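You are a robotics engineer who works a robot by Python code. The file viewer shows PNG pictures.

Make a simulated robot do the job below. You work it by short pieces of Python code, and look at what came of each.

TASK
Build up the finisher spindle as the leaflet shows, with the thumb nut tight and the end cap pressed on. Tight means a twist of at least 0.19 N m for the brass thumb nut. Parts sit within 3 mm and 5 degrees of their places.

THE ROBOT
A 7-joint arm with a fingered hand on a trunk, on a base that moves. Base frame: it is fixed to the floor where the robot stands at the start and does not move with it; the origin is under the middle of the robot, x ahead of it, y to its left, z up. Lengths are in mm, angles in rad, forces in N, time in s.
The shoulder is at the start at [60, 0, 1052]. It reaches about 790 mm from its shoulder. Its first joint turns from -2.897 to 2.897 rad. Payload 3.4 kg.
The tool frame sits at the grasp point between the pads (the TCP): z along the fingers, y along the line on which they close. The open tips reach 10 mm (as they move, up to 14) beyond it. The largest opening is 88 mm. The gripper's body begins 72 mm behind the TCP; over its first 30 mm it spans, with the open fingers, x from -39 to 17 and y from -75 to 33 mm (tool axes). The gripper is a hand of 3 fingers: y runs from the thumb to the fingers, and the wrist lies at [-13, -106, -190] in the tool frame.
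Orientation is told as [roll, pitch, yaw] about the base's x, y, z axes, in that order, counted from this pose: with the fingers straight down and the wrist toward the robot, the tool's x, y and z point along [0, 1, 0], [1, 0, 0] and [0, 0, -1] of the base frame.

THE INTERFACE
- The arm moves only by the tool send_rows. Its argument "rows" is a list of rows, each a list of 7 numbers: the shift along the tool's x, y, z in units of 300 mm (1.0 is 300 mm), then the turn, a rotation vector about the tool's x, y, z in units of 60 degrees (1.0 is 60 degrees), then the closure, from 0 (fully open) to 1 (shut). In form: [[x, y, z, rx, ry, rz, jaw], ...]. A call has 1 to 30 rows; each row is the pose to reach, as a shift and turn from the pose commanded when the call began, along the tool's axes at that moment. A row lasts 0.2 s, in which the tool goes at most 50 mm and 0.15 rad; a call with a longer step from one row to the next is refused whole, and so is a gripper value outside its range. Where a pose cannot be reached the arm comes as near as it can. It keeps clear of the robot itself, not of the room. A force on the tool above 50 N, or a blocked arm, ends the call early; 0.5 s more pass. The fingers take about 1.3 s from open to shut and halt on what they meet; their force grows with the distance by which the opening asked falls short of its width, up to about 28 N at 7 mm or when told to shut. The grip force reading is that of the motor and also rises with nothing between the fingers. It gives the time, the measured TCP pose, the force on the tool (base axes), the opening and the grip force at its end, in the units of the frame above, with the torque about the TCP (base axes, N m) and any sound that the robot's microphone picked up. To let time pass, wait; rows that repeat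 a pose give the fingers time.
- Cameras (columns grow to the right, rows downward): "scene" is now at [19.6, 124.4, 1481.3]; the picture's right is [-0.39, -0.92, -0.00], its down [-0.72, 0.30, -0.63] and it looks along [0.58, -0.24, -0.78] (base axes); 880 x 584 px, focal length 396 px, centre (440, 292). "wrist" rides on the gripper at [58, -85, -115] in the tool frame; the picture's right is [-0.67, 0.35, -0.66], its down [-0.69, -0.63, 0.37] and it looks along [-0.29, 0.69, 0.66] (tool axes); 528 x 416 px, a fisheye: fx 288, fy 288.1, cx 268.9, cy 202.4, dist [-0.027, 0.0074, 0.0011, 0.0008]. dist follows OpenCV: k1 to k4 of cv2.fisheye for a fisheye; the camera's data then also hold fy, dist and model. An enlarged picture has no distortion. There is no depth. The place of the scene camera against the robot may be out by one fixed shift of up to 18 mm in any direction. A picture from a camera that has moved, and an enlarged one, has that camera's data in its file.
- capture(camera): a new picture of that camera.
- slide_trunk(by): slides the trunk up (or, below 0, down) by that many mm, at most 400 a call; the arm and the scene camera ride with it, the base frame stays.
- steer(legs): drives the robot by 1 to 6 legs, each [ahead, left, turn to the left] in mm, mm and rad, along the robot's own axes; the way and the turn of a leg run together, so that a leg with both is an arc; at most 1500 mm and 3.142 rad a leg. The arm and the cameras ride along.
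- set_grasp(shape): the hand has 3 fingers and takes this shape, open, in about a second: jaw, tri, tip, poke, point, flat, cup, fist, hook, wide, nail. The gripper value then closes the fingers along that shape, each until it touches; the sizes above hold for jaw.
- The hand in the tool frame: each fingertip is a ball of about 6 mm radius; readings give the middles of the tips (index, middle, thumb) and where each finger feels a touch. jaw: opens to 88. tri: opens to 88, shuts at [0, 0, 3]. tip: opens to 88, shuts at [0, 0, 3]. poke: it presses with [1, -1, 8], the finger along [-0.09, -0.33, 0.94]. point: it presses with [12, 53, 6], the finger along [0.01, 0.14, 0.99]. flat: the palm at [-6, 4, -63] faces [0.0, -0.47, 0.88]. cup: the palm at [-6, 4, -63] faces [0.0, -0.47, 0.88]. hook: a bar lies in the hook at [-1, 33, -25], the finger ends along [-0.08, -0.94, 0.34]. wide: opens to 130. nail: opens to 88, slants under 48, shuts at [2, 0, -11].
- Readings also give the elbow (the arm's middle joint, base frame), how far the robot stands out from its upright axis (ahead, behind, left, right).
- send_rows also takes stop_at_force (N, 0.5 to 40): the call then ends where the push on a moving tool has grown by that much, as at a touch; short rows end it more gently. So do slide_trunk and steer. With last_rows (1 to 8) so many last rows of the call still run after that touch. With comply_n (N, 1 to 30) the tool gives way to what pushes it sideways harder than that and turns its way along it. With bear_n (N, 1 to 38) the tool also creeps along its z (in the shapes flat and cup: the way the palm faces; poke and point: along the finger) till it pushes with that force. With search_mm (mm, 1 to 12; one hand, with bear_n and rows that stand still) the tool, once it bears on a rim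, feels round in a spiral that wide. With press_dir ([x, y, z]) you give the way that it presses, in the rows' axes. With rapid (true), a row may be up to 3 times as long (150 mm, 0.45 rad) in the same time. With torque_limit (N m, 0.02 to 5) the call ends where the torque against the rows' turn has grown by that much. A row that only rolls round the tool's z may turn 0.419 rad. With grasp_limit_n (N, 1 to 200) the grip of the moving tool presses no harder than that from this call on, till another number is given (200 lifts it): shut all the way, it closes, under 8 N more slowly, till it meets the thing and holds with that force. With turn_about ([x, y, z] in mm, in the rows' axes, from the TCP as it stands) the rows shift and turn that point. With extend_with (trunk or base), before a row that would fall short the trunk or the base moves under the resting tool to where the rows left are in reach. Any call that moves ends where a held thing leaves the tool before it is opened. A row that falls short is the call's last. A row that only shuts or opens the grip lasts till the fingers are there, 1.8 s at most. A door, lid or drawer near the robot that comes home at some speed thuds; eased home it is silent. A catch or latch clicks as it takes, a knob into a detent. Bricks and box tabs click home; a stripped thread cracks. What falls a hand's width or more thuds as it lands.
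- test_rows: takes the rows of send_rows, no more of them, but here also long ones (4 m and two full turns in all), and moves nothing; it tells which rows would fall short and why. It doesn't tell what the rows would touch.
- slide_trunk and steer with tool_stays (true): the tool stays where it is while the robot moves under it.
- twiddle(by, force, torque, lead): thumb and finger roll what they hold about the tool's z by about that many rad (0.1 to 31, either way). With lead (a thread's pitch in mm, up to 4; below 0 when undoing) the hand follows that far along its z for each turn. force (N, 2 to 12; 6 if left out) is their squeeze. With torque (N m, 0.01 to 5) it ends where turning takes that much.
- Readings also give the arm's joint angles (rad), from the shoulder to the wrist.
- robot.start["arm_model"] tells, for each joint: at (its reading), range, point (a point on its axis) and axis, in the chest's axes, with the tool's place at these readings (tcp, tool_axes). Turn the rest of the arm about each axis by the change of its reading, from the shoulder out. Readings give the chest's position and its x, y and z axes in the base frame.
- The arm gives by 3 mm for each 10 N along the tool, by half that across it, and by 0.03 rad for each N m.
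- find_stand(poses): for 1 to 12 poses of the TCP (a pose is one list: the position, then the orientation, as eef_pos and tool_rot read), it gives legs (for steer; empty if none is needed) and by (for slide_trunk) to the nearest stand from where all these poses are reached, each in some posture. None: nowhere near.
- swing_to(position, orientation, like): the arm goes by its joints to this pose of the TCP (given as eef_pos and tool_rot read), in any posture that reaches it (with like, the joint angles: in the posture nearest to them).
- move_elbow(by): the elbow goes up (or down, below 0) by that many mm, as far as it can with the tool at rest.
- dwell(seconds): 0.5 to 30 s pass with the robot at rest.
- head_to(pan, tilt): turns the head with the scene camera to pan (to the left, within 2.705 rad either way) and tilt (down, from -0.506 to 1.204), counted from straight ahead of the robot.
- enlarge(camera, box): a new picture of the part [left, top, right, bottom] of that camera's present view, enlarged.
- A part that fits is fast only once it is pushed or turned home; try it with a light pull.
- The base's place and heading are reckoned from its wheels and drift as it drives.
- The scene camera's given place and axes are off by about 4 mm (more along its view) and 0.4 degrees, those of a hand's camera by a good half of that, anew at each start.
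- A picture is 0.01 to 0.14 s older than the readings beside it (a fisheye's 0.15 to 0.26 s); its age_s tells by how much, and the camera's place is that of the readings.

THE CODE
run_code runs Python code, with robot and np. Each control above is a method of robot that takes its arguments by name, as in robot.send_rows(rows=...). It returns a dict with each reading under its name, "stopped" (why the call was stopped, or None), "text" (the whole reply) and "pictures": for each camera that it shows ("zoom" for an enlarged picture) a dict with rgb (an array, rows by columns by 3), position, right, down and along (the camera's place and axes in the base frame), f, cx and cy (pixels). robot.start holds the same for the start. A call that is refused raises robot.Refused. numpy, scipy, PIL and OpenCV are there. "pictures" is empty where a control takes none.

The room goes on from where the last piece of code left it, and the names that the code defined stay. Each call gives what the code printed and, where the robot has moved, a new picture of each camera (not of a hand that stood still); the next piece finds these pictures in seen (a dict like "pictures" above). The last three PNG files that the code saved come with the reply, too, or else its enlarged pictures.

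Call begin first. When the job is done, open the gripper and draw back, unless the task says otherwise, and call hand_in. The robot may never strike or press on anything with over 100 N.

Request:
begin()

```text
The code runs in /workdir/runs/start0.
time: 0.0
eef_pos: [222.4, -254.8, 1227.3]
tool_rot: [0.001, 0.0, 0.0]
contact_force: [0.6, 1.0, 0.5]
torque: [0.01, 0.01, 0.02]
width: 87.4
grasp_force: 0.1
shape: jaw
fingertips: [[5.3, 49.3, 1.4], [-8.8, 49.4, 3.0], [0.9, -49.6, 1.2]]
joint angles: [0.286, -0.347, -0.771, 1.555, 0.316, 1.51, -1.031]
elbow: [-8.9, -3.3, 1303.4]
trunk travel left (down, up): [-525.0, 65.0]
robot x, y, heading: [2.2, 0.3, 0.0]
stands out: [286.0, 245.0, 239.0, 315.0]
chest position: [-0.8, -0.1, 1052.8]
chest axes: [[1.0, 0.0, 0.0009], [0.0, 1.0, -0.0002], [-0.0009, 0.0002, 1.0]]
head pan, tilt: [-0.396, 0.895]
at 0 s; pictures: scene, wrist
```

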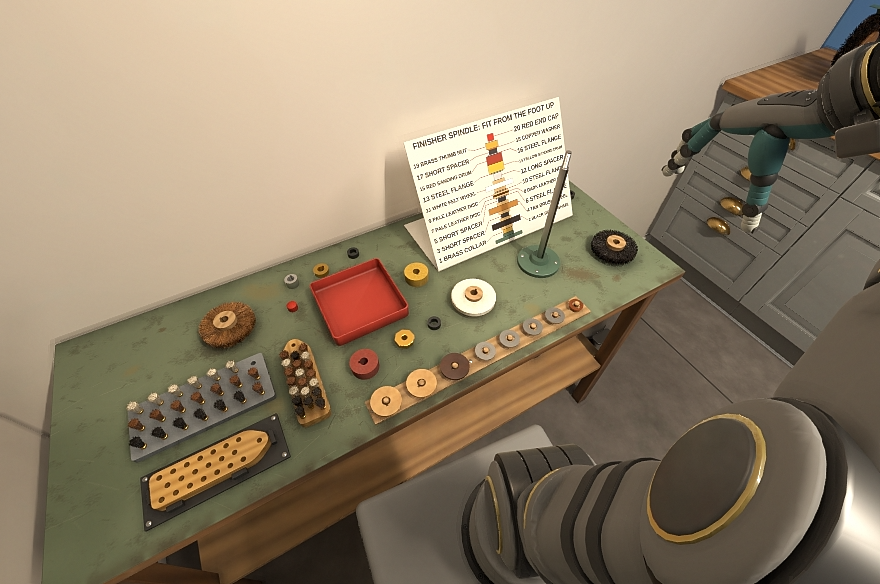

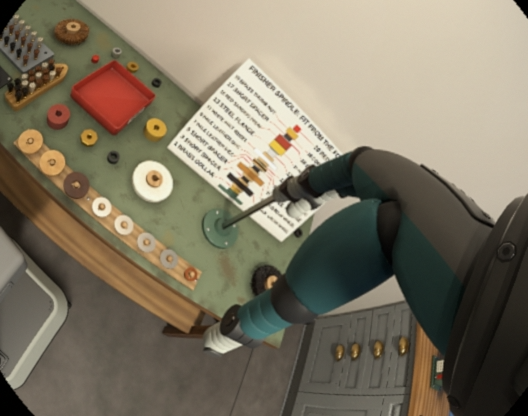

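```python
from PIL import Image
import cv2
print(robot.start.keys())
print({k:v for k,v in robot.start['pictures']['scene'].items() if k!='rgb'})
print({k:v for k,v in robot.start['pictures']['wrist'].items() if k!='rgb'})
print(robot.start['arm_model'])
r=robot.enlarge(camera='scene',box=[400,90,590,280])
r2=robot.enlarge(camera='scene',box=[270,230,470,390])
r3=robot.enlarge(camera='scene',box=[440,180,660,400])
print({k:v for k,v in r['pictures']['zoom'].items() if k!='rgb'}, r['pictures']['zoom']['rgb'].shape)
```

```text
dict_keys(['stopped', 'text', 'time', 'eef_pos', 'tool_rot', 'contact_force', 'torque', 'width', 'grasp_force', 'shape', 'fingertips', 'joint angles', 'elbow', 'trunk travel left (down, up)', 'robot x, y, heading', 'stands out', 'chest position', 'chest axes', 'head pan, tilt', 'pictures', 'arm_model'])
{'position': array([  19.6,  124.4, 1481.3]), 'right': array([-3.862e-01, -9.224e-01, -2.000e-04]), 'down': array([-0.719 ,  0.3011, -0.6264]), 'along': array([ 0.5778, -0.2418, -0.7795]), 'f': 396.4, 'cx': 440.0, 'cy': 292.0, 'age_s': 0.073}
{'position': array([ 136.9, -194.9, 1341.8]), 'right': array([ 0.3464, -0.6693,  0.6573]), 'down': array([-0.6296, -0.6854, -0.366 ]), 'along': array([ 0.6955, -0.287 , -0.6588]), 'f': 288.0, 'cx': 268.9, 'cy': 202.4, 'fy': 288.1, 'dist': array([-0.027 ,  0.0074,  0.0011,  0.0008]), 'model': 'fisheye', 'age_s': 0.187}
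{'at': [0.28571, -0.34697, -0.77056, 1.55526, 0.31643, 1.50901, -1.03236], 'range': [[-2.86234, 2.86234], [-1.46608, 2.05949], [-2.56563, 2.56563], [0.03491, 2.56563], [-2.86234, 2.86234], [-2.00713, 2.00713], [-3.00197, 3.00197]], 'point': [[60.8, -0.2, -153.2], [61.0, -0.2, 0.3], [35.6, 7.3, 73.8], [-8.3, -4.7, 253.6], [24.7, -86.2, 311.3], [118.9, -267.2, 365.8], [161.0, -267.2, 309.9]], 'axis': [[-0.0009, 0.0002, -1.0], [0.2818, 0.9595, -0.0001], [-0.3255, 0.0957, 0.9407], [0.8309, 0.5037, 0.2363], [0.4461, -0.8569, 0.2581], [0.6862, 0.5127, 0.516], [0.601, 0.0001, -0.7993]], 'slides': [False, False, False, False, False, False, False], 'tcp': [224.6, -254.5, 175.9], 'tool_axes': [[0.0001, 1.0, 0.0002], [1.0, -0.0001, -0.001], [-0.001, 0.0002, -1.0]]}
{'position': array([  19.6,  124.4, 1481.3]), 'right': array([-3.862e-01, -9.224e-01, -2.000e-04]), 'down': array([-0.719 ,  0.3011, -0.6264]), 'along': array([ 0.5778, -0.2418, -0.7795]), 'f': 1218.5, 'cx': 270.9, 'cy': 620.9, 'age_s': 0.073} (584, 880, 3)
at 0 s; pictures: 002_zoom.png, 003_zoom.png, 004_zoom.png
```

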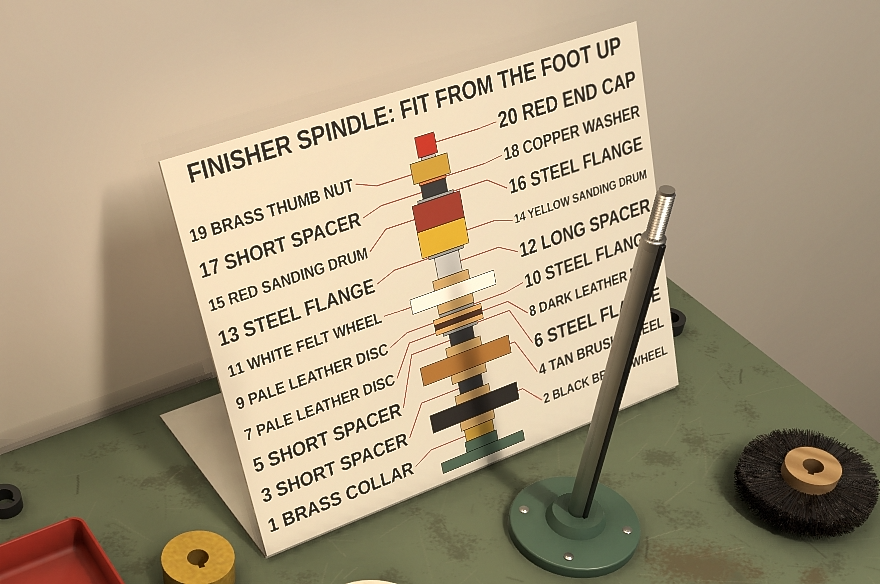

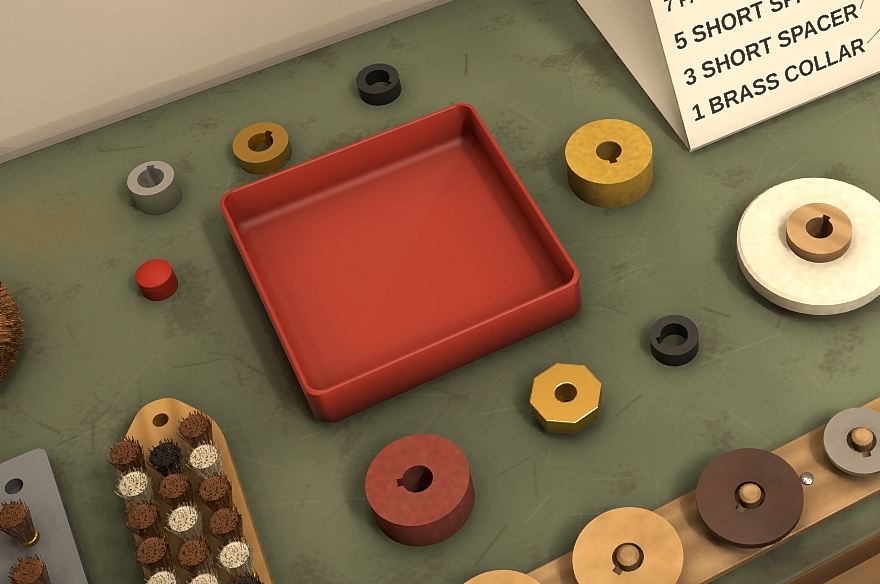

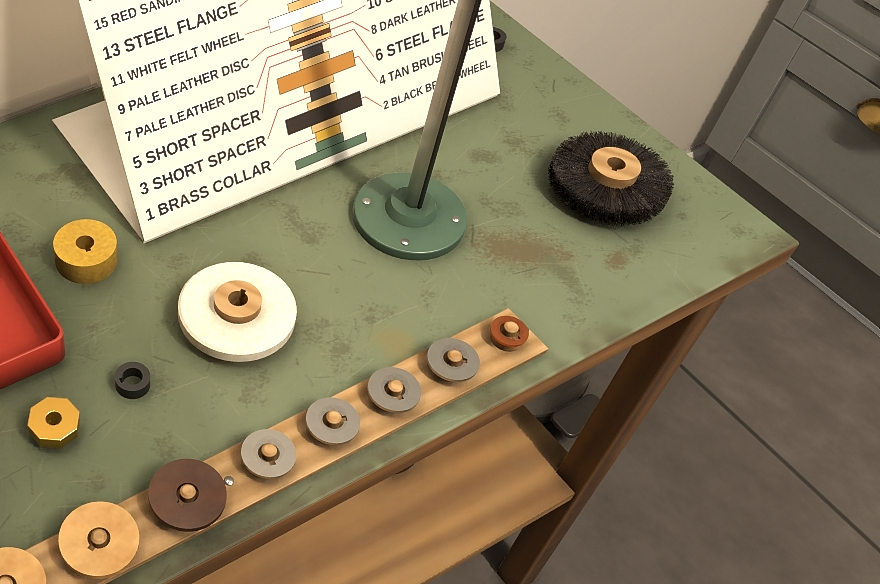

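```python
r=robot.enlarge(camera='scene',box=[500,140,620,290])
r2=robot.enlarge(camera='scene',box=[460,125,560,250])
r3=robot.enlarge(camera='scene',box=[500,280,600,350])
```

```text
at 0 s; pictures: 005_zoom.png, 006_zoom.png, 007_zoom.png
```

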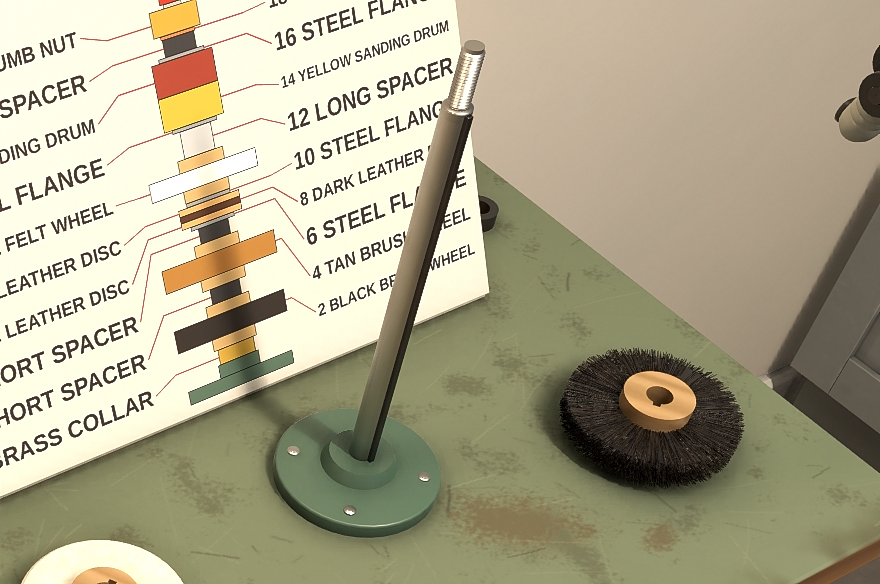

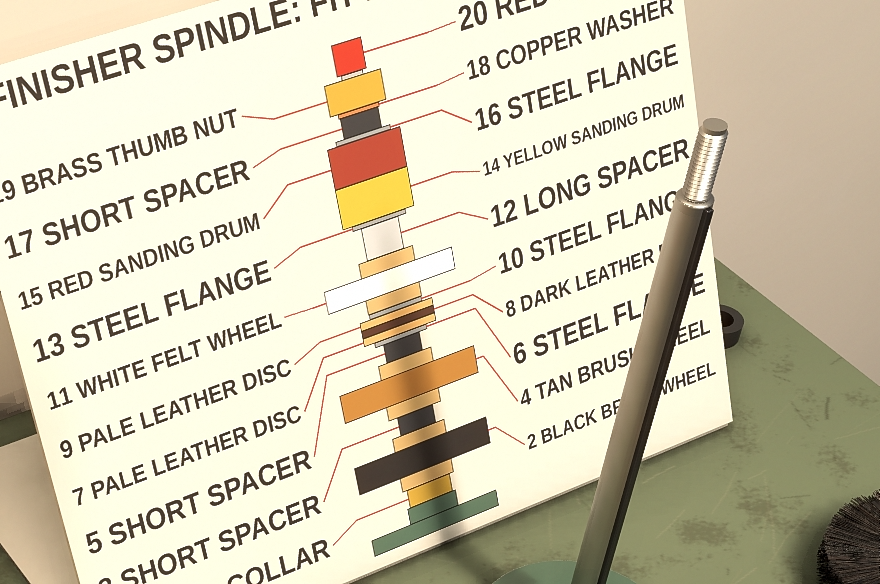

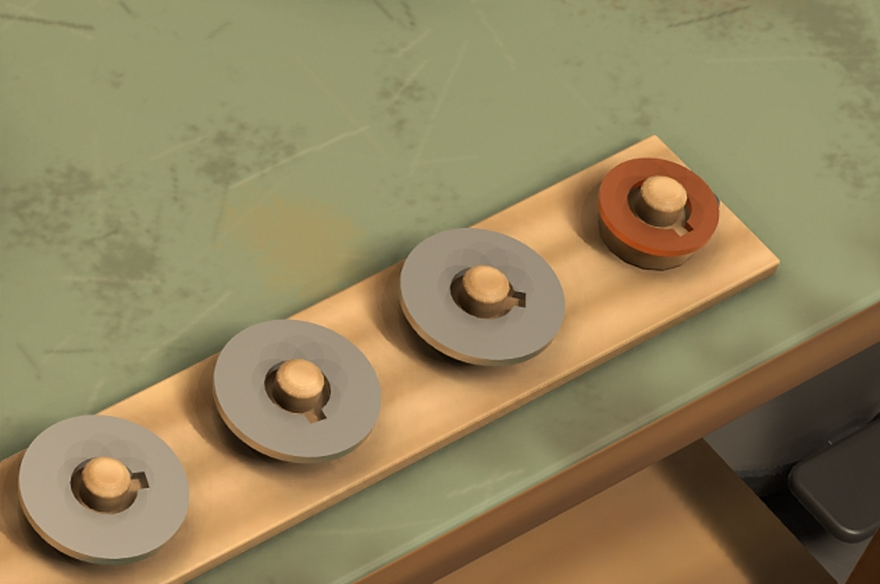

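```python
from scipy.spatial.transform import Rotation as Rot
from scipy.optimize import least_squares
np.set_printoptions(precision=2,suppress=True,linewidth=150)
R0=np.array([[0,1,0],[1,0,0],[0,0,-1.]])
def rpy2R(r): return Rot.from_euler('xyz',r).as_matrix()@R0
def R2rpy(R): return Rot.from_matrix(R@R0.T).as_euler('xyz')
def camR(c):
    M=np.array([c['right'],c['down'],c['along']]).T
    u,s,v=np.linalg.svd(M); return u@v
def ray(c,u,v):
    x=(u-c['cx'])/c['f']; y=(v-c['cy'])/c.get('fy',c['f'])
    if c.get('model')=='fisheye':
        td=np.hypot(x,y); k=c['dist']; t=td
        for _ in range(20): t=td/(1+k[0]*t**2+k[1]*t**4+k[2]*t**6+k[3]*t**8)
        d=np.array([np.sin(t)*x/td,np.sin(t)*y/td,np.cos(t)])
    else:
        d=np.array([x,y,1.]); d/=np.linalg.norm(d)
    return camR(c)@d
def proj(c,P):
    P=np.asarray(P,float); q=(P-c['position'])@camR(c)
    if c.get('model')=='fisheye':
        r=np.hypot(q[...,0],q[...,1])+1e-12; t=np.arctan2(r,q[...,2]); k=c['dist']
        td=t*(1+k[0]*t**2+k[1]*t**4+k[2]*t**6+k[3]*t**8)
        return np.stack([c['cx']+c['f']*td*q[...,0]/r,c['cy']+c['fy']*td*q[...,1]/r],-1)
    return np.stack([c['cx']+c['f']*q[...,0]/q[...,2],c['cy']+c.get('fy',c['f'])*q[...,1]/q[...,2]],-1)
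def onz(c,u,v,z):
    d=ray(c,u,v); return c['position']+d*(z-c['position'][2])/d[2]
def tri(obs):
    A=np.zeros((3,3));b=np.zeros(3)
    for c,u,v in obs:
        d=ray(c,u,v);M=np.eye(3)-np.outer(d,d);A+=M;b+=M@c['position']
    P=np.linalg.solve(A,b)
    return P,[float(np.linalg.norm(np.cross(P-c['position'],ray(c,u,v)))) for c,u,v in obs]
S0=robot.start['pictures']['scene'];W0=robot.start['pictures']['wrist']
pts={'felt':((474,292),(154,179)),'yel':((416,271),(156,127)),'cap':((292,304),(95,58)),'cu':((576,303),(191,273)),'pale1':((386,400),(30,141)),'reddrum':((363,361),(58,115)),'tan':((225,319),(71,30)),'foot':((539,259),(219,229)),'leafTL':((404,142),(249,59)),'leafBL':((438,269),(167,149)),'leafBR':((572,216),(283,242))}
for k,(a,b) in pts.items(): print(k,*tri([(S0,*a),(W0,*b)]))
```

```text
felt [ 503.76 -160.55  789.33] [0.5124272007017944, 0.5124272007018343]
yel [621.52 -65.22 781.92] [2.1407920540111802, 2.140792054011132]
cap [645.94 224.19 768.65] [0.9774579619614575, 0.9774579619614814]
cu [ 393.74 -357.35  783.33] [1.4216547150960297, 1.42165471509598]
pale1 [343.48  99.43 778.12] [2.0912487906629713, 2.0912487906630006]
reddrum [440.93 116.34 773.38] [0.7678780062855549, 0.7678780062852355]
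tan [647.58 362.49 777.99] [2.7307696667887686, 2.7307696667889525]
foot [ 544.7  -359.6   772.34] [1.943845666679061, 1.9438456666788744]
leafTL [ 771.82 -106.89 1022.05] [1.610924387188905, 1.6109243871889745]
leafBL [ 625.95 -124.64  753.26] [1.922015959393445, 1.9220159593934114]
leafBR [ 686.48 -561.52  739.56] [4.917126891407688, 4.917126891407674]
at 0 s; pictures: none, as the robot has not moved
```

```python
for z in (1030,1040,1050,1060,1070): print(z,onz(S0,568.8,152.3,z))
for n,p in {'FR':(685,272),'BL':(54,341),'FL':(110,583),'sp3':(573,195),'leafBR':(572,216),'leafBL':(438,269),'leafBack':(404,224),'black':(615,245),'sp1':(353,253),'sp2':(434,323),'collar':(321,270),'long':(291,281)}.items(): print(n,onz(S0,*p,755))
print(onz(S0,562,97,1020),onz(S0,404,142,1020))
print(robot.find_stand(poses=[[545,-360,1100,0,0,0],[545,-360,1100,0,0,-0.8],[545,-360,1100,0,0,-1.5],[545,-360,1100,0,0,0.8]]))
```

```text
1030 [ 589.56 -398.63 1030.  ]
1040 [ 576.93 -387.04 1040.  ]
1050 [ 564.3  -375.45 1050.  ]
1060 [ 551.68 -363.86 1060.  ]
1070 [ 539.05 -352.28 1070.  ]
FR [ 384.13 -678.69  755.  ]
BL [752.88 712.41 755.  ]
FL [237.35 562.32 755.  ]
sp3 [ 743.48 -600.37  755.  ]
leafBR [ 666.18 -543.77  755.  ]
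leafBL [ 627.   -124.43  755.  ]
leafBack [ 815.29 -102.21  755.  ]
black [ 526.85 -580.69  755.  ]
sp1 [761.57  54.62 755.  ]
sp2 [481.99 -54.68 755.  ]
collar [735.15 142.35 755.  ]
long [727.68 216.44 755.  ]
[ 814.82 -534.95 1020.  ] [ 772.16 -106.88 1020.  ]
{'stopped': None, 'text': 'legs: [[150.0, -150.0, 0.0]]\nby: 0.0', 'legs': [[150.0, -150.0, 0.0]], 'by': 0.0, 'pictures': {}}
at 0 s; pictures: scene, wrist
```

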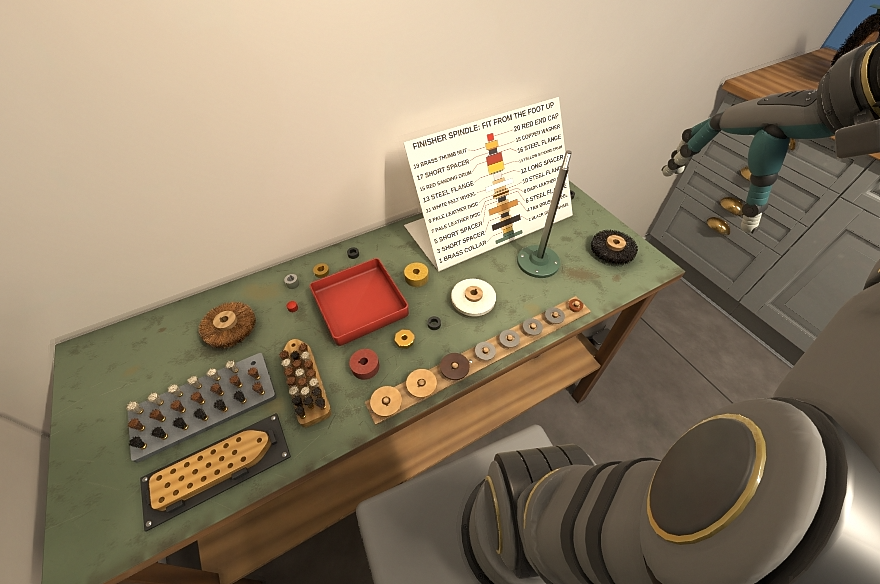

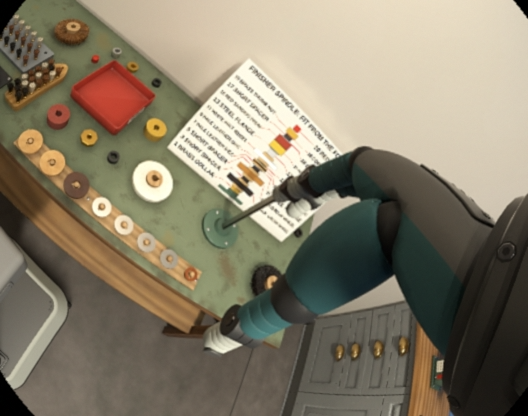

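```python
AM=robot.start['arm_model']
q0=np.array(AM['at']);RNG=np.array(AM['range']);PT=np.array(AM['point']);AX=np.array(AM['axis']);AX/=np.linalg.norm(AX,axis=1)[:,None]
TC0=np.array(AM['tcp']);TA0=np.array(AM['tool_axes']).T
def rod(a,t):
    K=np.array([[0,-a[2],a[1]],[a[2],0,-a[0]],[-a[1],a[0],0]]);return np.eye(3)+np.sin(t)*K+(1-np.cos(t))*K@K
def fk(q,full=False):
    R=np.eye(3);p=np.zeros(3);js=[];ax=[]
    for i in range(7):
        js.append(R@PT[i]+p);ax.append(R@AX[i])
        Ri=rod(AX[i],q[i]-q0[i]); p=p+R@(PT[i]-Ri@PT[i]);R=R@Ri
    if full: return R@TC0+p,R@TA0,np.array(js),np.array(ax)
    return R@TC0+p,R@TA0
def ik(P,R,qs,it=80):
    q=np.array(qs,float)
    for _ in range(it):
        p,r,js,ax=fk(q,True)
        e=np.r_[(P-p)/300,Rot.from_matrix(R@r.T).as_rotvec()]
        if np.linalg.norm(e)<1e-3: return q,True
        J=np.vstack([np.cross(ax,p-js).T/300,ax.T])
        dq=J.T@np.linalg.solve(J@J.T+1e-3*np.eye(6),e)
        m=np.abs(dq).max()
        if m>0.3:dq*=0.3/m
        q=np.clip(q+dq,RNG[:,0]+0.05,RNG[:,1]-0.05)
    return q,False
print(fk(np.zeros(7),True))
def reach(P,yaw,chest=(0,0,1052,0)):
    Rz=rod(np.array([0,0,1.]),-chest[3])
    Pc=Rz@(np.array(P)-chest[:3]);R=Rz@rpy2R([0,0,yaw])
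    return ik(Pc,R,q0)
for ch in [(0,0,1052,0),(0,0,1110,0),(40,-150,1110,0),(40,-300,1110,0)]:
    print(ch,[ (int(y),reach([545,-360,1090],np.radians(y),np.array(ch))[1]) for y in range(-150,151,30)])
```

```text
(array([ 91.37,  12.39, 786.64]), array([[ 0. , -0.8,  0.6],
       [ 1. , -0. , -0. ],
       [ 0. ,  0.6,  0.8]]), array([[  60.8 ,   -0.2 , -153.2 ],
       [  60.99,   -0.18,    0.3 ],
       [  61.08,   -0.17,   78.43],
       [  95.49,   -0.24,  260.67],
       [  61.38,   -0.25,  360.16],
       [  61.54,   -0.31,  571.36],
       [  61.56,   -0.28,  641.34]]), array([[-0.,  0., -1.],
       [-0.,  1.,  0.],
       [ 0., -0.,  1.],
       [ 0.,  1.,  0.],
       [ 0., -0.,  1.],
       [ 0.,  1.,  0.],
       [ 0., -0.,  1.]]))
(0, 0, 1052, 0) [(-150, False), (-120, False), (-90, False), (-60, True), (-30, True), (0, False), (30, False), (60, False), (90, False), (120, False), (150, False)]
(0, 0, 1110, 0) [(-150, False), (-120, False), (-90, True), (-60, True), (-30, True), (0, True), (30, False), (60, False), (90, False), (120, False), (150, False)]
(40, -150, 1110, 0) [(-150, False), (-120, True), (-90, True), (-60, True), (-30, True), (0, True), (30, True), (60, True), (90, False), (120, False), (150, False)]
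(40, -300, 1110, 0) [(-150, False), (-120, True), (-90, True), (-60, True), (-30, True), (0, True), (30, True), (60, True), (90, True), (120, False), (150, False)]
at 0 s; pictures: none, as the robot has not moved
```

```python
ST={'last':robot.start,'jaw':0.0}
def upd(r):
    if 'eef_pos' in r: ST['last']=r
    if r.get('stopped'): print('STOPPED:',r['stopped'])
    return r
def pose():
    r=ST['last'];return np.array(r['eef_pos'],float),rpy2R(r['tool_rot'])
def show(r=None):
    r=r or ST['last']
    print('t',r['time'],'pos',r['eef_pos'],'rot',np.degrees(r['tool_rot']),'F',r['contact_force'],'T',r['torque'],'w',r['width'],'g',r['grasp_force'])
def mkrows(way,step=40,astep=0.12,jaw=None,frm=None):
    p0,Ra=frm or pose();rows=[];pp,Rp=p0,Ra
    j=ST['jaw'] if jaw is None else jaw
    for P,R in way:
        P=np.array(P,float);rv=Rot.from_matrix(Rp.T@R).as_rotvec()
        n=max(1,int(np.ceil(max(np.linalg.norm(P-pp)/step,np.linalg.norm(rv)/astep))))
        for i in range(1,n+1):
            Pi=pp+(P-pp)*i/n;Ri=Rp@Rot.from_rotvec(rv*i/n).as_matrix()
            rows.append([float(x) for x in np.r_[Ra.T@(Pi-p0)/300,Rot.from_matrix(Ra.T@Ri).as_rotvec()/(np.pi/3),j]])
        pp,Rp=P,R
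    return rows
def Y(deg): return rpy2R([0,0,np.radians(deg)])
def goto(P,R=None,step=40,astep=0.12,jaw=None,**kw):
    if R is None:R=pose()[1]
    if np.isscalar(R):R=Y(R)
    if jaw is not None: ST['jaw']=jaw
    for k in range(6):
        rows=mkrows([(P,R)],step,astep)
        r=upd(robot.send_rows(rows=rows[:30],**kw))
        if len(rows)<=30 or r['stopped']:break
    e=np.linalg.norm(pose()[0]-P)
    if e>3: print('goto off by',round(e,1),'|',r['text'][:300] if not r['stopped'] else '')
    return r
def test(P,R):
    if np.isscalar(R):R=Y(R)
    return robot.test_rows(rows=mkrows([(P,R)],step=100,astep=0.3))['text']
r=upd(robot.slide_trunk(by=50));show()
print(test([440,-330,1130],-20))
r=goto([440,-330,1130],-20);print(r['text'])
```

```text
t 1.2 pos [222.1, -253.9, 1276.1] rot [ 0.06 -0.06  0.  ] F [0.0, -0.6, 0.1] T [0.0, -0.01, -0.02] w 87.5 g 0.0
every row is in reach
fingertips at the last pose, as now bent (base frame): [[489.0, -342.0, 1130.0], [485.0, -356.0, 1129.0], [394.0, -313.0, 1131.0]]
time: 3.3
eef_pos: [439.7, -328.0, 1129.8]
tool_rot: [0.004, 0.006, -0.346]
contact_force: [0.5, -1.0, 0.4]
torque: [0.01, -0.01, -0.04]
width: 87.5
grasp_force: 0.0
shape: jaw
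fingertips: [[5.3, 49.3, 1.4], [-8.8, 49.4, 3.0], [0.9, -49.6, 1.2]]
joint angles: [0.26, 0.325, -0.716, 1.492, 0.677, 0.922, -0.827]
elbow: [155.4, -47.6, 1340.2]
joints allow a turn about the tool's z of: [2.094, -1.222]
trunk travel left (down, up): [-575.0, 15.0]
robot x, y, heading: [2.2, 0.3, 0.0]
stands out: [499.0, 245.0, 239.0, 367.0]
chest position: [-0.8, -0.3, 1101.6]
chest axes: [[1.0, 0.0, 0.0005], [0.0, 1.0, -0.0001], [-0.0005, 0.0001, 1.0]]
head pan, tilt: [-0.396, 0.895]
at 3 s; pictures: scene, wrist
```

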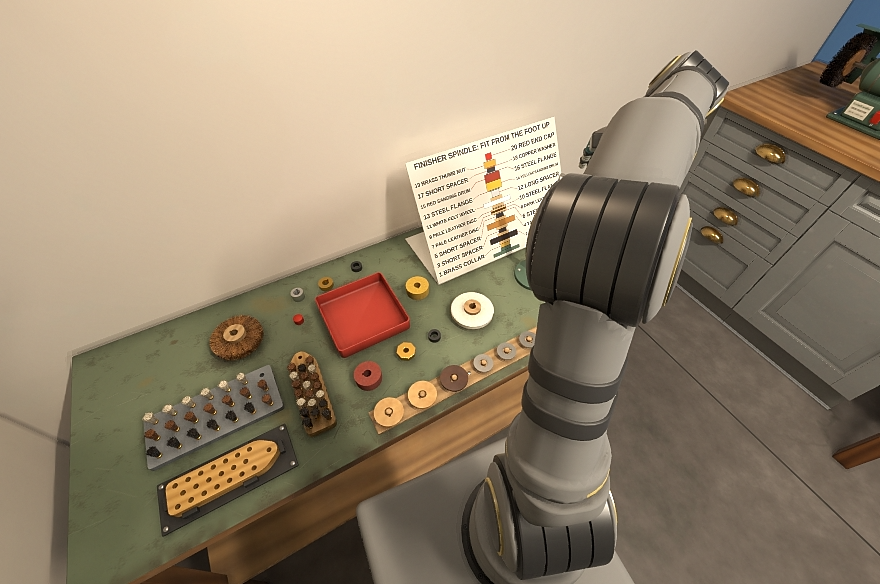

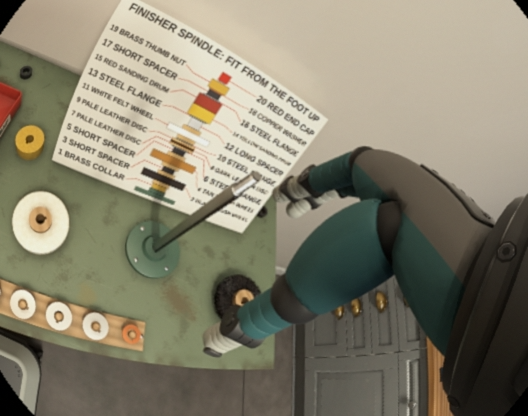

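```python
def zoomP(P,half=44,cam='wrist',c=None):
    c=c or curcam(cam)
    u,v=proj(c,P)
    W,H=(528,416) if cam=='wrist' else (880,584)
    hw=half;hh=half*H/W
    u=np.clip(u,hw,W-hw);v=np.clip(v,hh,H-hh)
    r=robot.enlarge(camera=cam,box=[int(round(u-hw)),int(round(v-hh)),int(round(u+hw)),int(round(v+hh))])
    z=r['pictures']['zoom'];z['tp'],z['tR']=pose();return z
CP=np.array([58,-85,-115.])
def curcam(cam='wrist'):
    return robot.capture(camera=cam)['pictures'][cam]
c=curcam()
p,R=pose()
print(R.T@(c['position']-p),(R.T@camR(c)).T)
zt1=zoomP([545,-360,1050],44,c=c);zf1=zoomP([545,-360,775],44,c=c)
print({k:v for k,v in zt1.items() if k!='rgb'},zt1['rgb'].shape)
r=robot.enlarge(camera='wrist',box=[50,0,330,235])
```

```text
[  59.44  -86.27 -115.75] [[-0.67  0.35 -0.66]
 [-0.68 -0.63  0.37]
 [-0.29  0.69  0.66]]
{'position': array([ 379.2, -243.5, 1246.3]), 'right': array([ 0.1 , -0.75,  0.65]), 'down': array([-0.83, -0.43, -0.37]), 'along': array([ 0.55, -0.5 , -0.67]), 'f': 1682.2, 'cx': 409.1, 'cy': 360.1, 'age_s': 0.207, 'tp': array([ 439.7, -328. , 1129.8]), 'tR': array([[ 0.34,  0.94, -0.  ],
       [ 0.94, -0.34,  0.01],
       [ 0.  , -0.01, -1.  ]])} (528, 528, 3)
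at 3 s; pictures: 015_zoom.png, 016_zoom.png, 017_zoom.png
```

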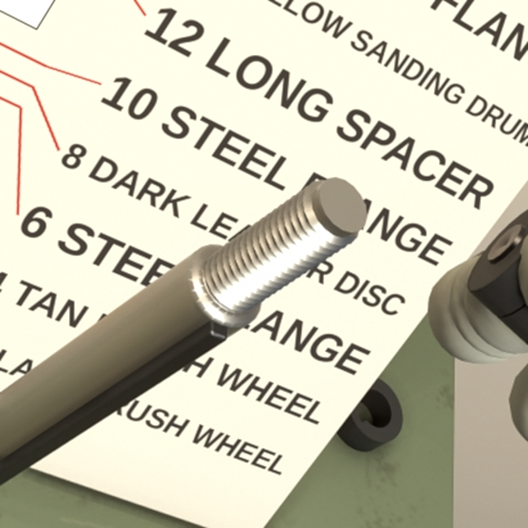

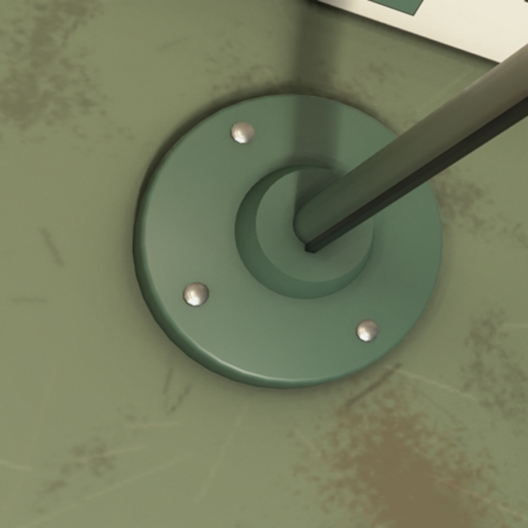

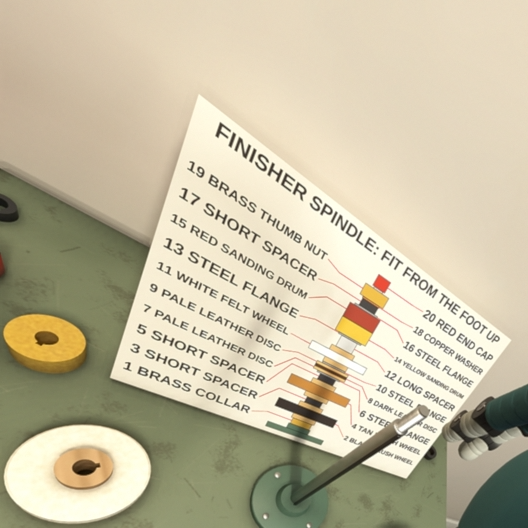

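```python
def save(imgs,name='m.png',cols=3):
    imgs=[np.asarray(i) for i in imgs];h=max(i.shape[0] for i in imgs);w=max(i.shape[1] for i in imgs)
    rows=int(np.ceil(len(imgs)/cols));cols=min(cols,len(imgs));M=np.zeros((rows*h,cols*w,3),np.uint8)
    for k,i in enumerate(imgs): M[k//cols*h:k//cols*h+i.shape[0],k%cols*w:k%cols*w+i.shape[1]]=i
    Image.fromarray(M).save(name)
TIP=np.array([548,-360,1063.])
views=[(zt1,zf1)]
for P,yw in [([490,-350,1105],-20),([535,-360,1105],-30),([545,-360,1100],-60),([530,-350,1100],-85),([500,-310,1120],-50)]:
    t=test(P,yw)
    if not t.startswith('every'): print(P,yw,t);continue
    goto(P,yw);upd(robot.dwell(seconds=0.5));show()
    c=curcam();p,R=pose();print(R.T@(c['position']-p),np.degrees(Rot.from_matrix((R.T@camR(c))@(zt1['tR'].T@camR(zt1)).T).as_rotvec()))
    views.append((zoomP(TIP-[0,0,15],44,c=c),zoomP([545,-360,775],44,c=c)))
save([v[0]['rgb'] for v in views],'a.png');save([v[1]['rgb'] for v in views],'b.png')
```

```text
goto off by 5.4 | time: 5.0
eef_pos: [493.1, -353.2, 1108.0]
tool_rot: [-0.007, -0.004, -0.348]
contact_force: [0.3, 0.9, -0.2]
torque: [0.04, 0.01, 0.01]
width: 87.5
grasp_force: 0.0
shape: jaw
fingertips: [[5.3, 49.3, 1.4], [-8.8, 49.4, 3.0], [0.9, -49.6, 1.2]]
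joint angles: [0.354, 0.562, -0.651, 1.25, 0.784, 0.93
t 5.5 pos [493.2, -353.4, 1108.1] rot [ -0.4   -0.23 -19.94] F [0.0, 0.6, 0.3] T [-0.04, -0.01, 0.01] w 87.5 g 0.0
[  59.53  -85.15 -113.06] [ 0.13  0.03 -0.15]
t 7.1 pos [534.5, -359.5, 1107.1] rot [  0.06   0.   -30.19] F [0.7, -0.4, -0.5] T [-0.03, 0.0, -0.03] w 87.5 g 0.0
[  57.76  -84.45 -112.74] [ 0.13  0.02 -0.2 ]
goto off by 3.7 | time: 8.6
eef_pos: [543.3, -358.8, 1096.9]
tool_rot: [0.0, 0.003, -1.046]
contact_force: [0.6, -0.2, -0.4]
torque: [-0.02, -0.02, -0.03]
width: 87.5
grasp_force: 0.0
shape: jaw
fingertips: [[5.3, 49.3, 1.4], [-8.8, 49.4, 3.0], [0.9, -49.6, 1.2]]
joint angles: [0.101, 0.85, -0.977, 1.002, 0.548, 0.93
t 9.1 pos [543.4, -358.8, 1096.9] rot [  0.     0.17 -59.93] F [0.7, 0.1, -0.1] T [0.01, 0.01, 0.01] w 87.5 g 0.0
[  60.12  -85.83 -114.64] [ 0.03  0.17 -0.22]
t 11.0 pos [531.3, -350.7, 1100.0] rot [  0.17  -0.17 -85.08] F [-0.1, -0.1, -0.5] T [0.02, 0.02, -0.02] w 87.5 g 0.1
[  58.12  -85.62 -113.68] [ 0.14 -0.12 -0.2 ]
t 13.3 pos [498.6, -311.5, 1120.4] rot [  0.11  -0.11 -50.08] F [0.1, -0.3, -0.9] T [-0.01, 0.01, 0.03] w 87.5 g 0.1
[  60.06  -85.45 -113.75] [ 0.14 -0.16 -0.11]
at 13 s; pictures: scene, wrist, a.png, b.png
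```

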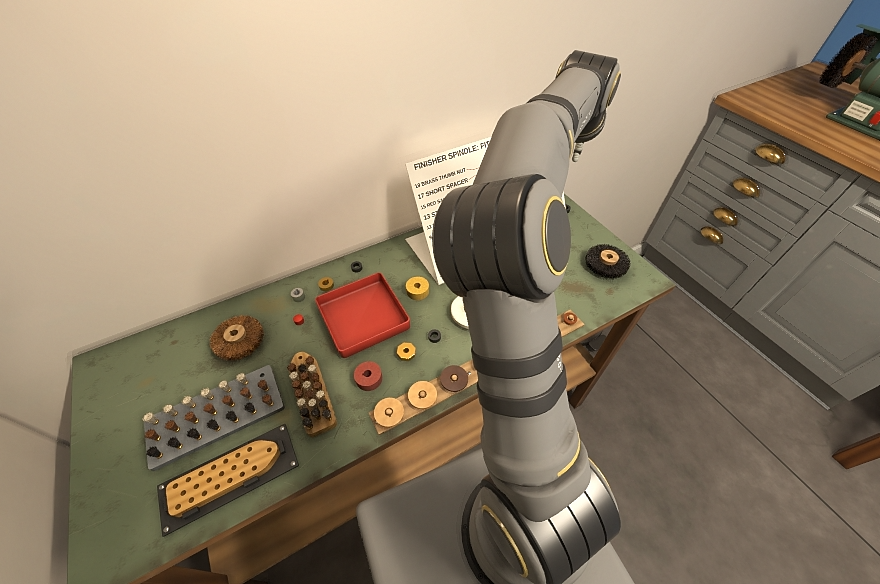

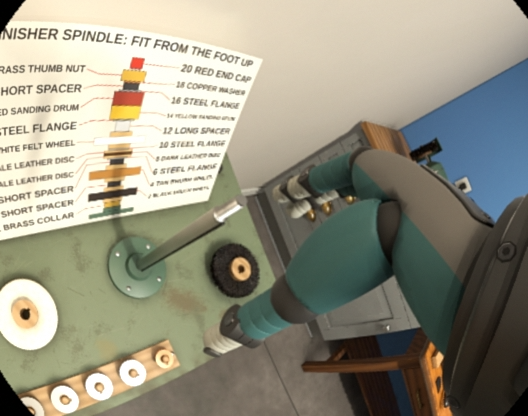

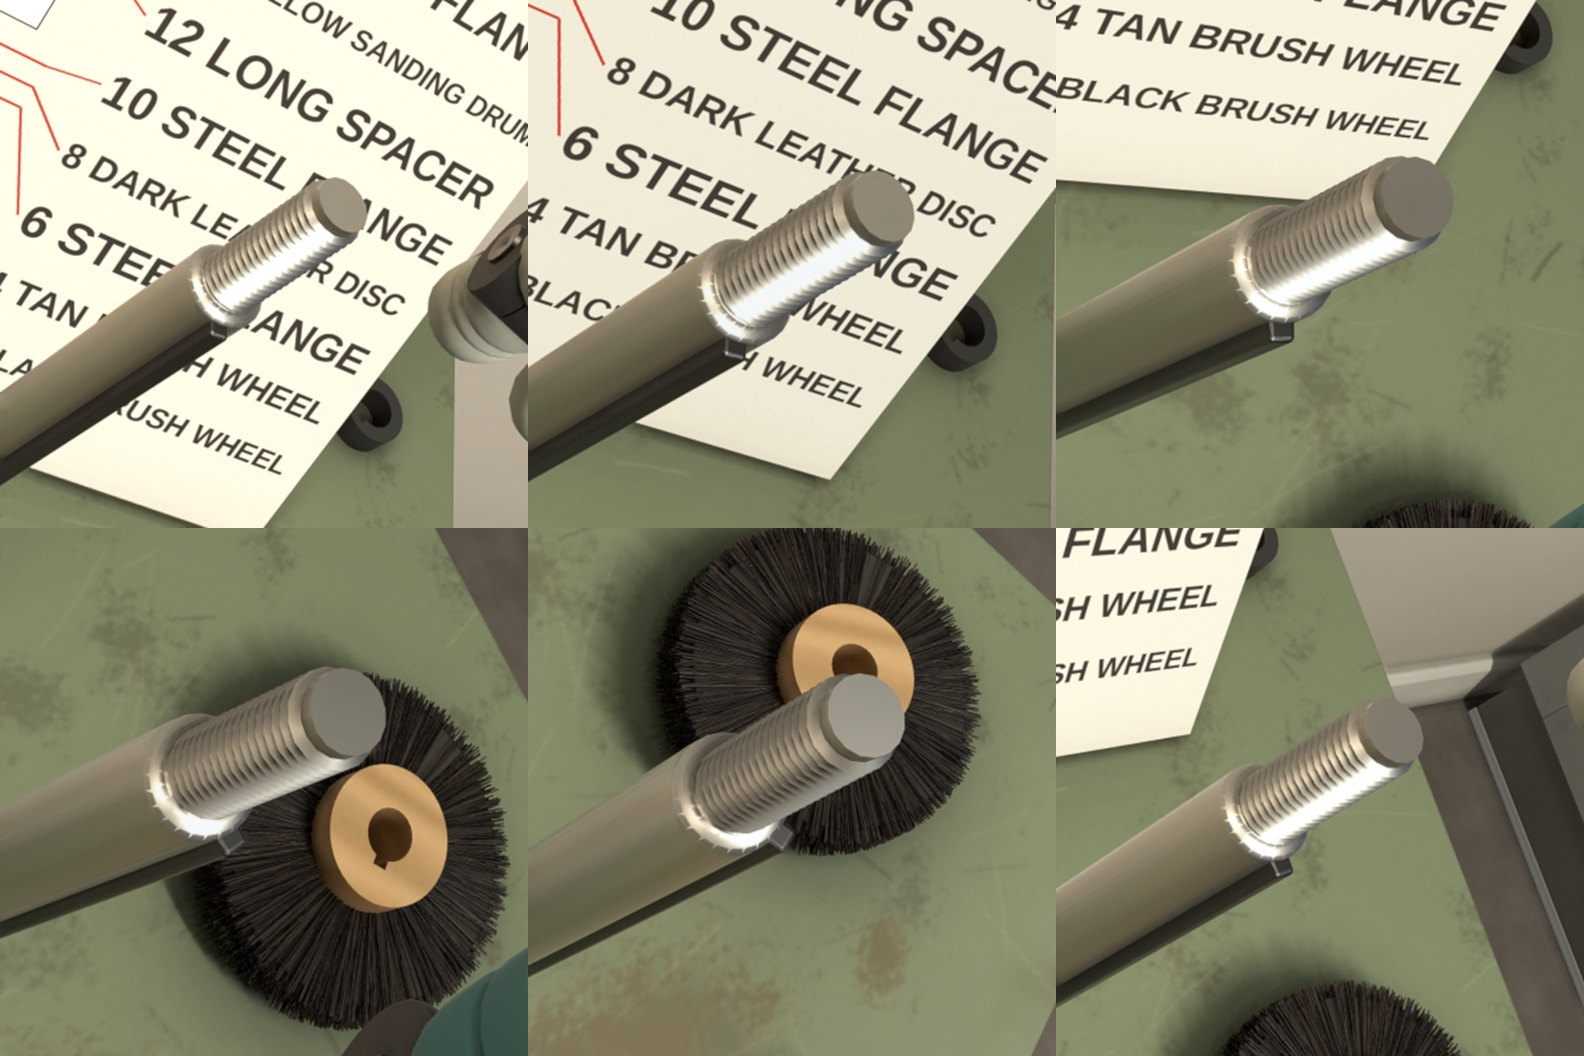

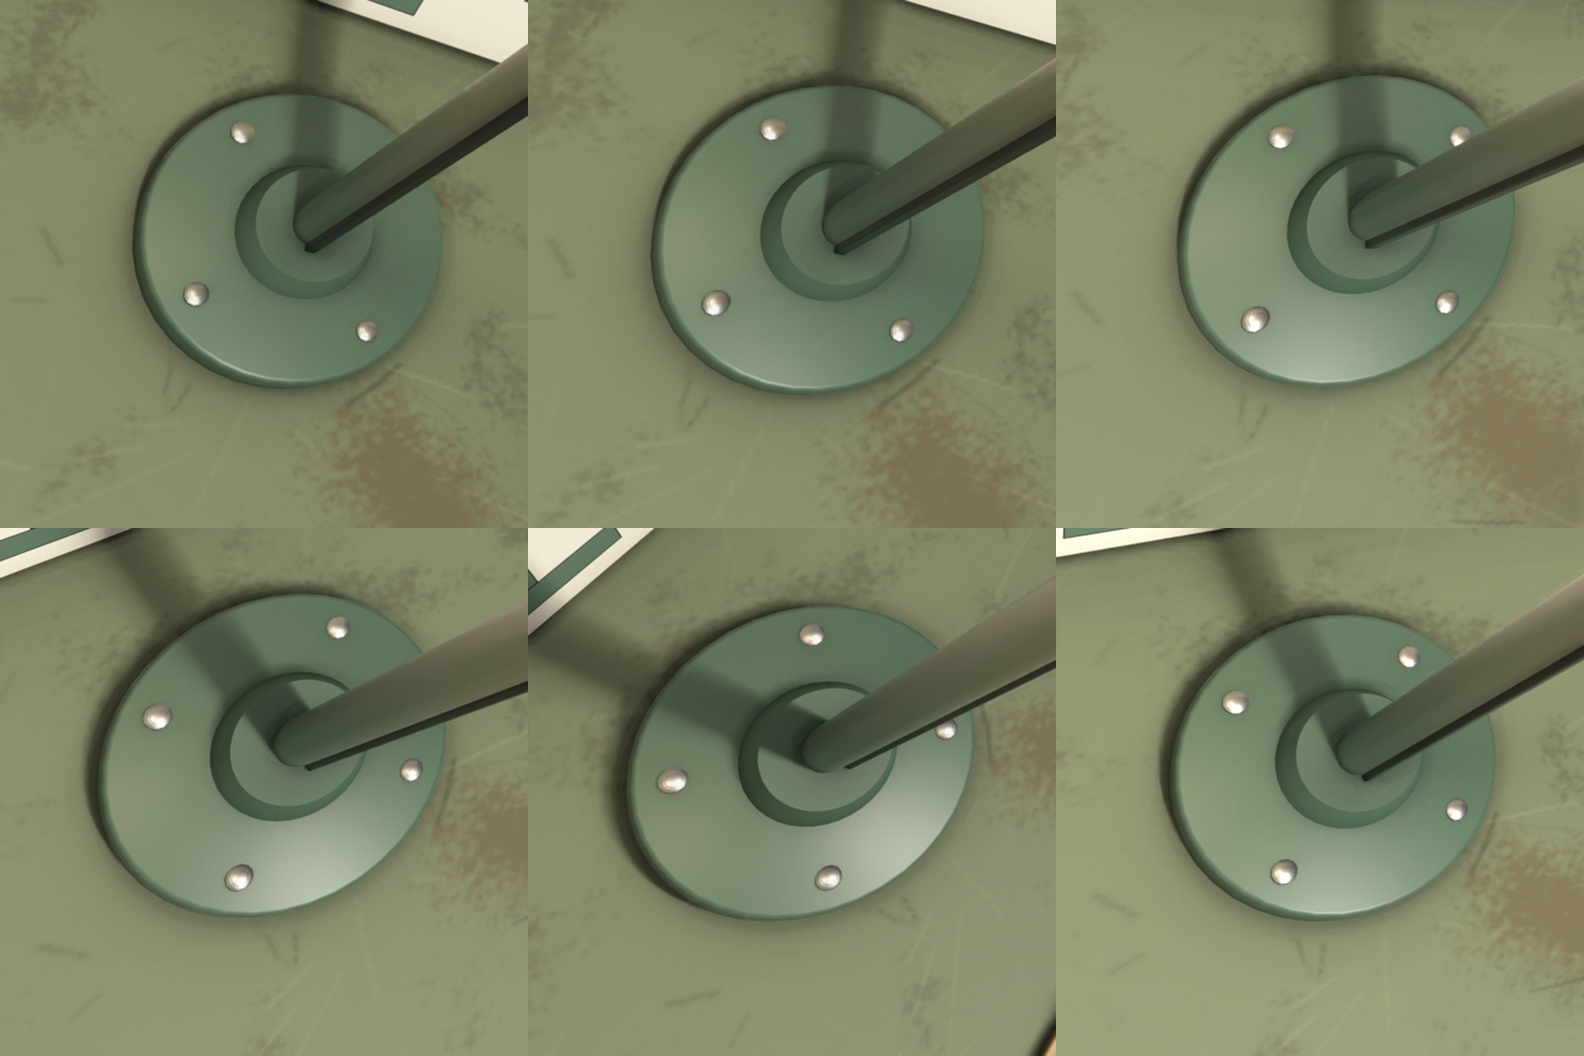

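```python
F={'tip':(0,[(340,205),(354,205),(363,196),(349,185),(338,188),(338,203)]),
'key':(0,[(218,328),(207,347),(226,329),(231,313),(253,308),(226,339)]),
'A':(1,[(242,132),(245,128),(225,137),(157,189),(144,253),(179,174)]),
'B':(1,[(196,294),(188,302),(199,319),(239,350),(300,350),(227,344)]),
'C':(1,[(367,331),(373,330),(391,301),(411,242),(417,202),(400,281)]),
'D':(1,[None,None,(404,136),(338,99),(284,107),(353,129)])}
X0={}
for k,(w,l) in F.items():
    P,e=tri([(views[i][w],*uv) for i,uv in enumerate(l) if uv]);X0[k]=P;print(k,P,np.array(e))
def corr(c,x):
    Rc=camR(c);d=dict(c);d['position']=c['position']+Rc@x[:3];Rn=Rc@Rot.from_rotvec(x[3:6]/1000).as_matrix()
    d['right'],d['down'],d['along']=Rn.T;return d
def res(x):
    out=[]
    for j,(k,(w,l)) in enumerate(F.items()):
        P=x[6+3*j:9+3*j]
        for i,uv in enumerate(l):
            if uv:
                c=corr(views[i][w],x[:6]);out+=list(np.cross(P-c['position'],ray(c,*uv))/0.2)
    return np.r_[out,x[:3]/2.5,x[3:6]/4.5]
s=least_squares(res,np.r_[np.zeros(6),np.concatenate(list(X0.values()))])
print(s.x[:6],s.x[6:].reshape(-1,3),np.sqrt(np.mean(s.fun[:-6]**2)*1.5)*0.2)
print(np.sqrt(np.diag(np.linalg.inv(s.jac.T@s.jac)))[:12])
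```

```text
tip [ 551.08 -361.66 1064.37] [0.87 0.52 0.35 0.72 0.48 0.19]
key [ 542.2  -362.32 1030.56] [1.29 0.4  0.36 1.02 0.4  0.48]
A [ 576.69 -328.98  773.66] [2.3  0.94 0.99 2.07 0.66 0.93]
B [ 518.9  -335.02  773.73] [2.17 0.8  0.82 1.85 0.53 1.13]
C [ 524.92 -393.01  772.82] [2.14 0.8  0.55 1.81 0.96 0.8 ]
D [ 583.24 -387.59  769.08] [0.67 1.54 0.78 0.49]
[ 0.49  1.55  2.81  7.24 -6.42 -2.8 ] [[ 551.2  -361.38 1063.95]
 [ 542.58 -362.15 1030.28]
 [ 577.53 -328.48  773.74]
 [ 520.1  -335.02  773.54]
 [ 526.61 -392.62  772.6 ]
 [ 584.54 -386.97  769.82]] 0.6105036327398488
[1.63 0.92 1.62 0.97 1.19 1.02 0.22 0.21 2.44 0.19 0.2  2.45]
at 13 s; pictures: none, as the robot has not moved
```

```python
TIP=np.array([551.2,-361.4,1064.0])
goto([250,-280,1250],-10)
from scipy.ndimage import map_coordinates,gaussian_filter
def ortho(c,C,half,n=400,grid=0,R=None):
    # top view: image up=+x, image left=+y
    C=np.array(C,float);t=(np.arange(n)-(n-1)/2)*2*half/n
    Xg,Yg=np.meshgrid(-t,-t,indexing='ij')
    D=np.stack([Xg,Yg,0*Xg],-1)
    if R is not None: D=D@R.T
    uv=proj(c,C+D).astype(np.float32)-0.5
    im=cv2.remap(np.ascontiguousarray(c['rgb']),uv[...,0],uv[...,1],cv2.INTER_CUBIC)
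    if grid:
        im=im.copy()
        for a in np.arange(-(half//grid)*grid,half+.1,grid):
            for b in np.arange(-(half//grid)*grid,half+.1,grid):
                cv2.circle(im,(int(round(n/2-b*n/2/half)),int(round(n/2-a*n/2/half))),1 if (a or b) else 2,(0,255,255),-1)
    return im
def bright(im,g=0.6): return (255*(im/255.)**g).astype(np.uint8)
def lab(im,t):
    im=np.ascontiguousarray(im).copy();cv2.putText(im,t,(4,16),cv2.FONT_HERSHEY_SIMPLEX,0.5,(0,0,0),3);cv2.putText(im,t,(4,16),cv2.FONT_HERSHEY_SIMPLEX,0.5,(255,255,255),1);return im
sc=curcam('scene')
px={'collar':((321,270),775),'black':((615,242),800),'sp1':((353,251),775),'sp2':((434,321),775),'sp3':((573,193),775),'tan':((225,319),800),'felt':((474,292),795),'long':((291,278),783),'yel':((416,271),785),'red':((363,361),785),'nut':((404,337),777),'cap':((292,304),777),
'pale1':((386,401),783),'pale2':((421,383),783),'dark':((455,366),783),'f1':((485,351),783),'f2':((510,339),783),'f3':((532,326),783),'f4':((554,315),783),'cu':((575,304),783)}
PARTS={k:onz(S0,*uv,z) for k,(uv,z) in px.items()}
SZ={};ims=[]
for k,P in PARTS.items():
    SZ[k]=zoomP(P,60,'scene',sc);ims.append(lab(bright(ortho(SZ[k],P,40,300,10),0.8),k+str(P.round())))
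save(ims,'a.png',5)
```

```text
at 16 s; pictures: scene, wrist, a.png
```

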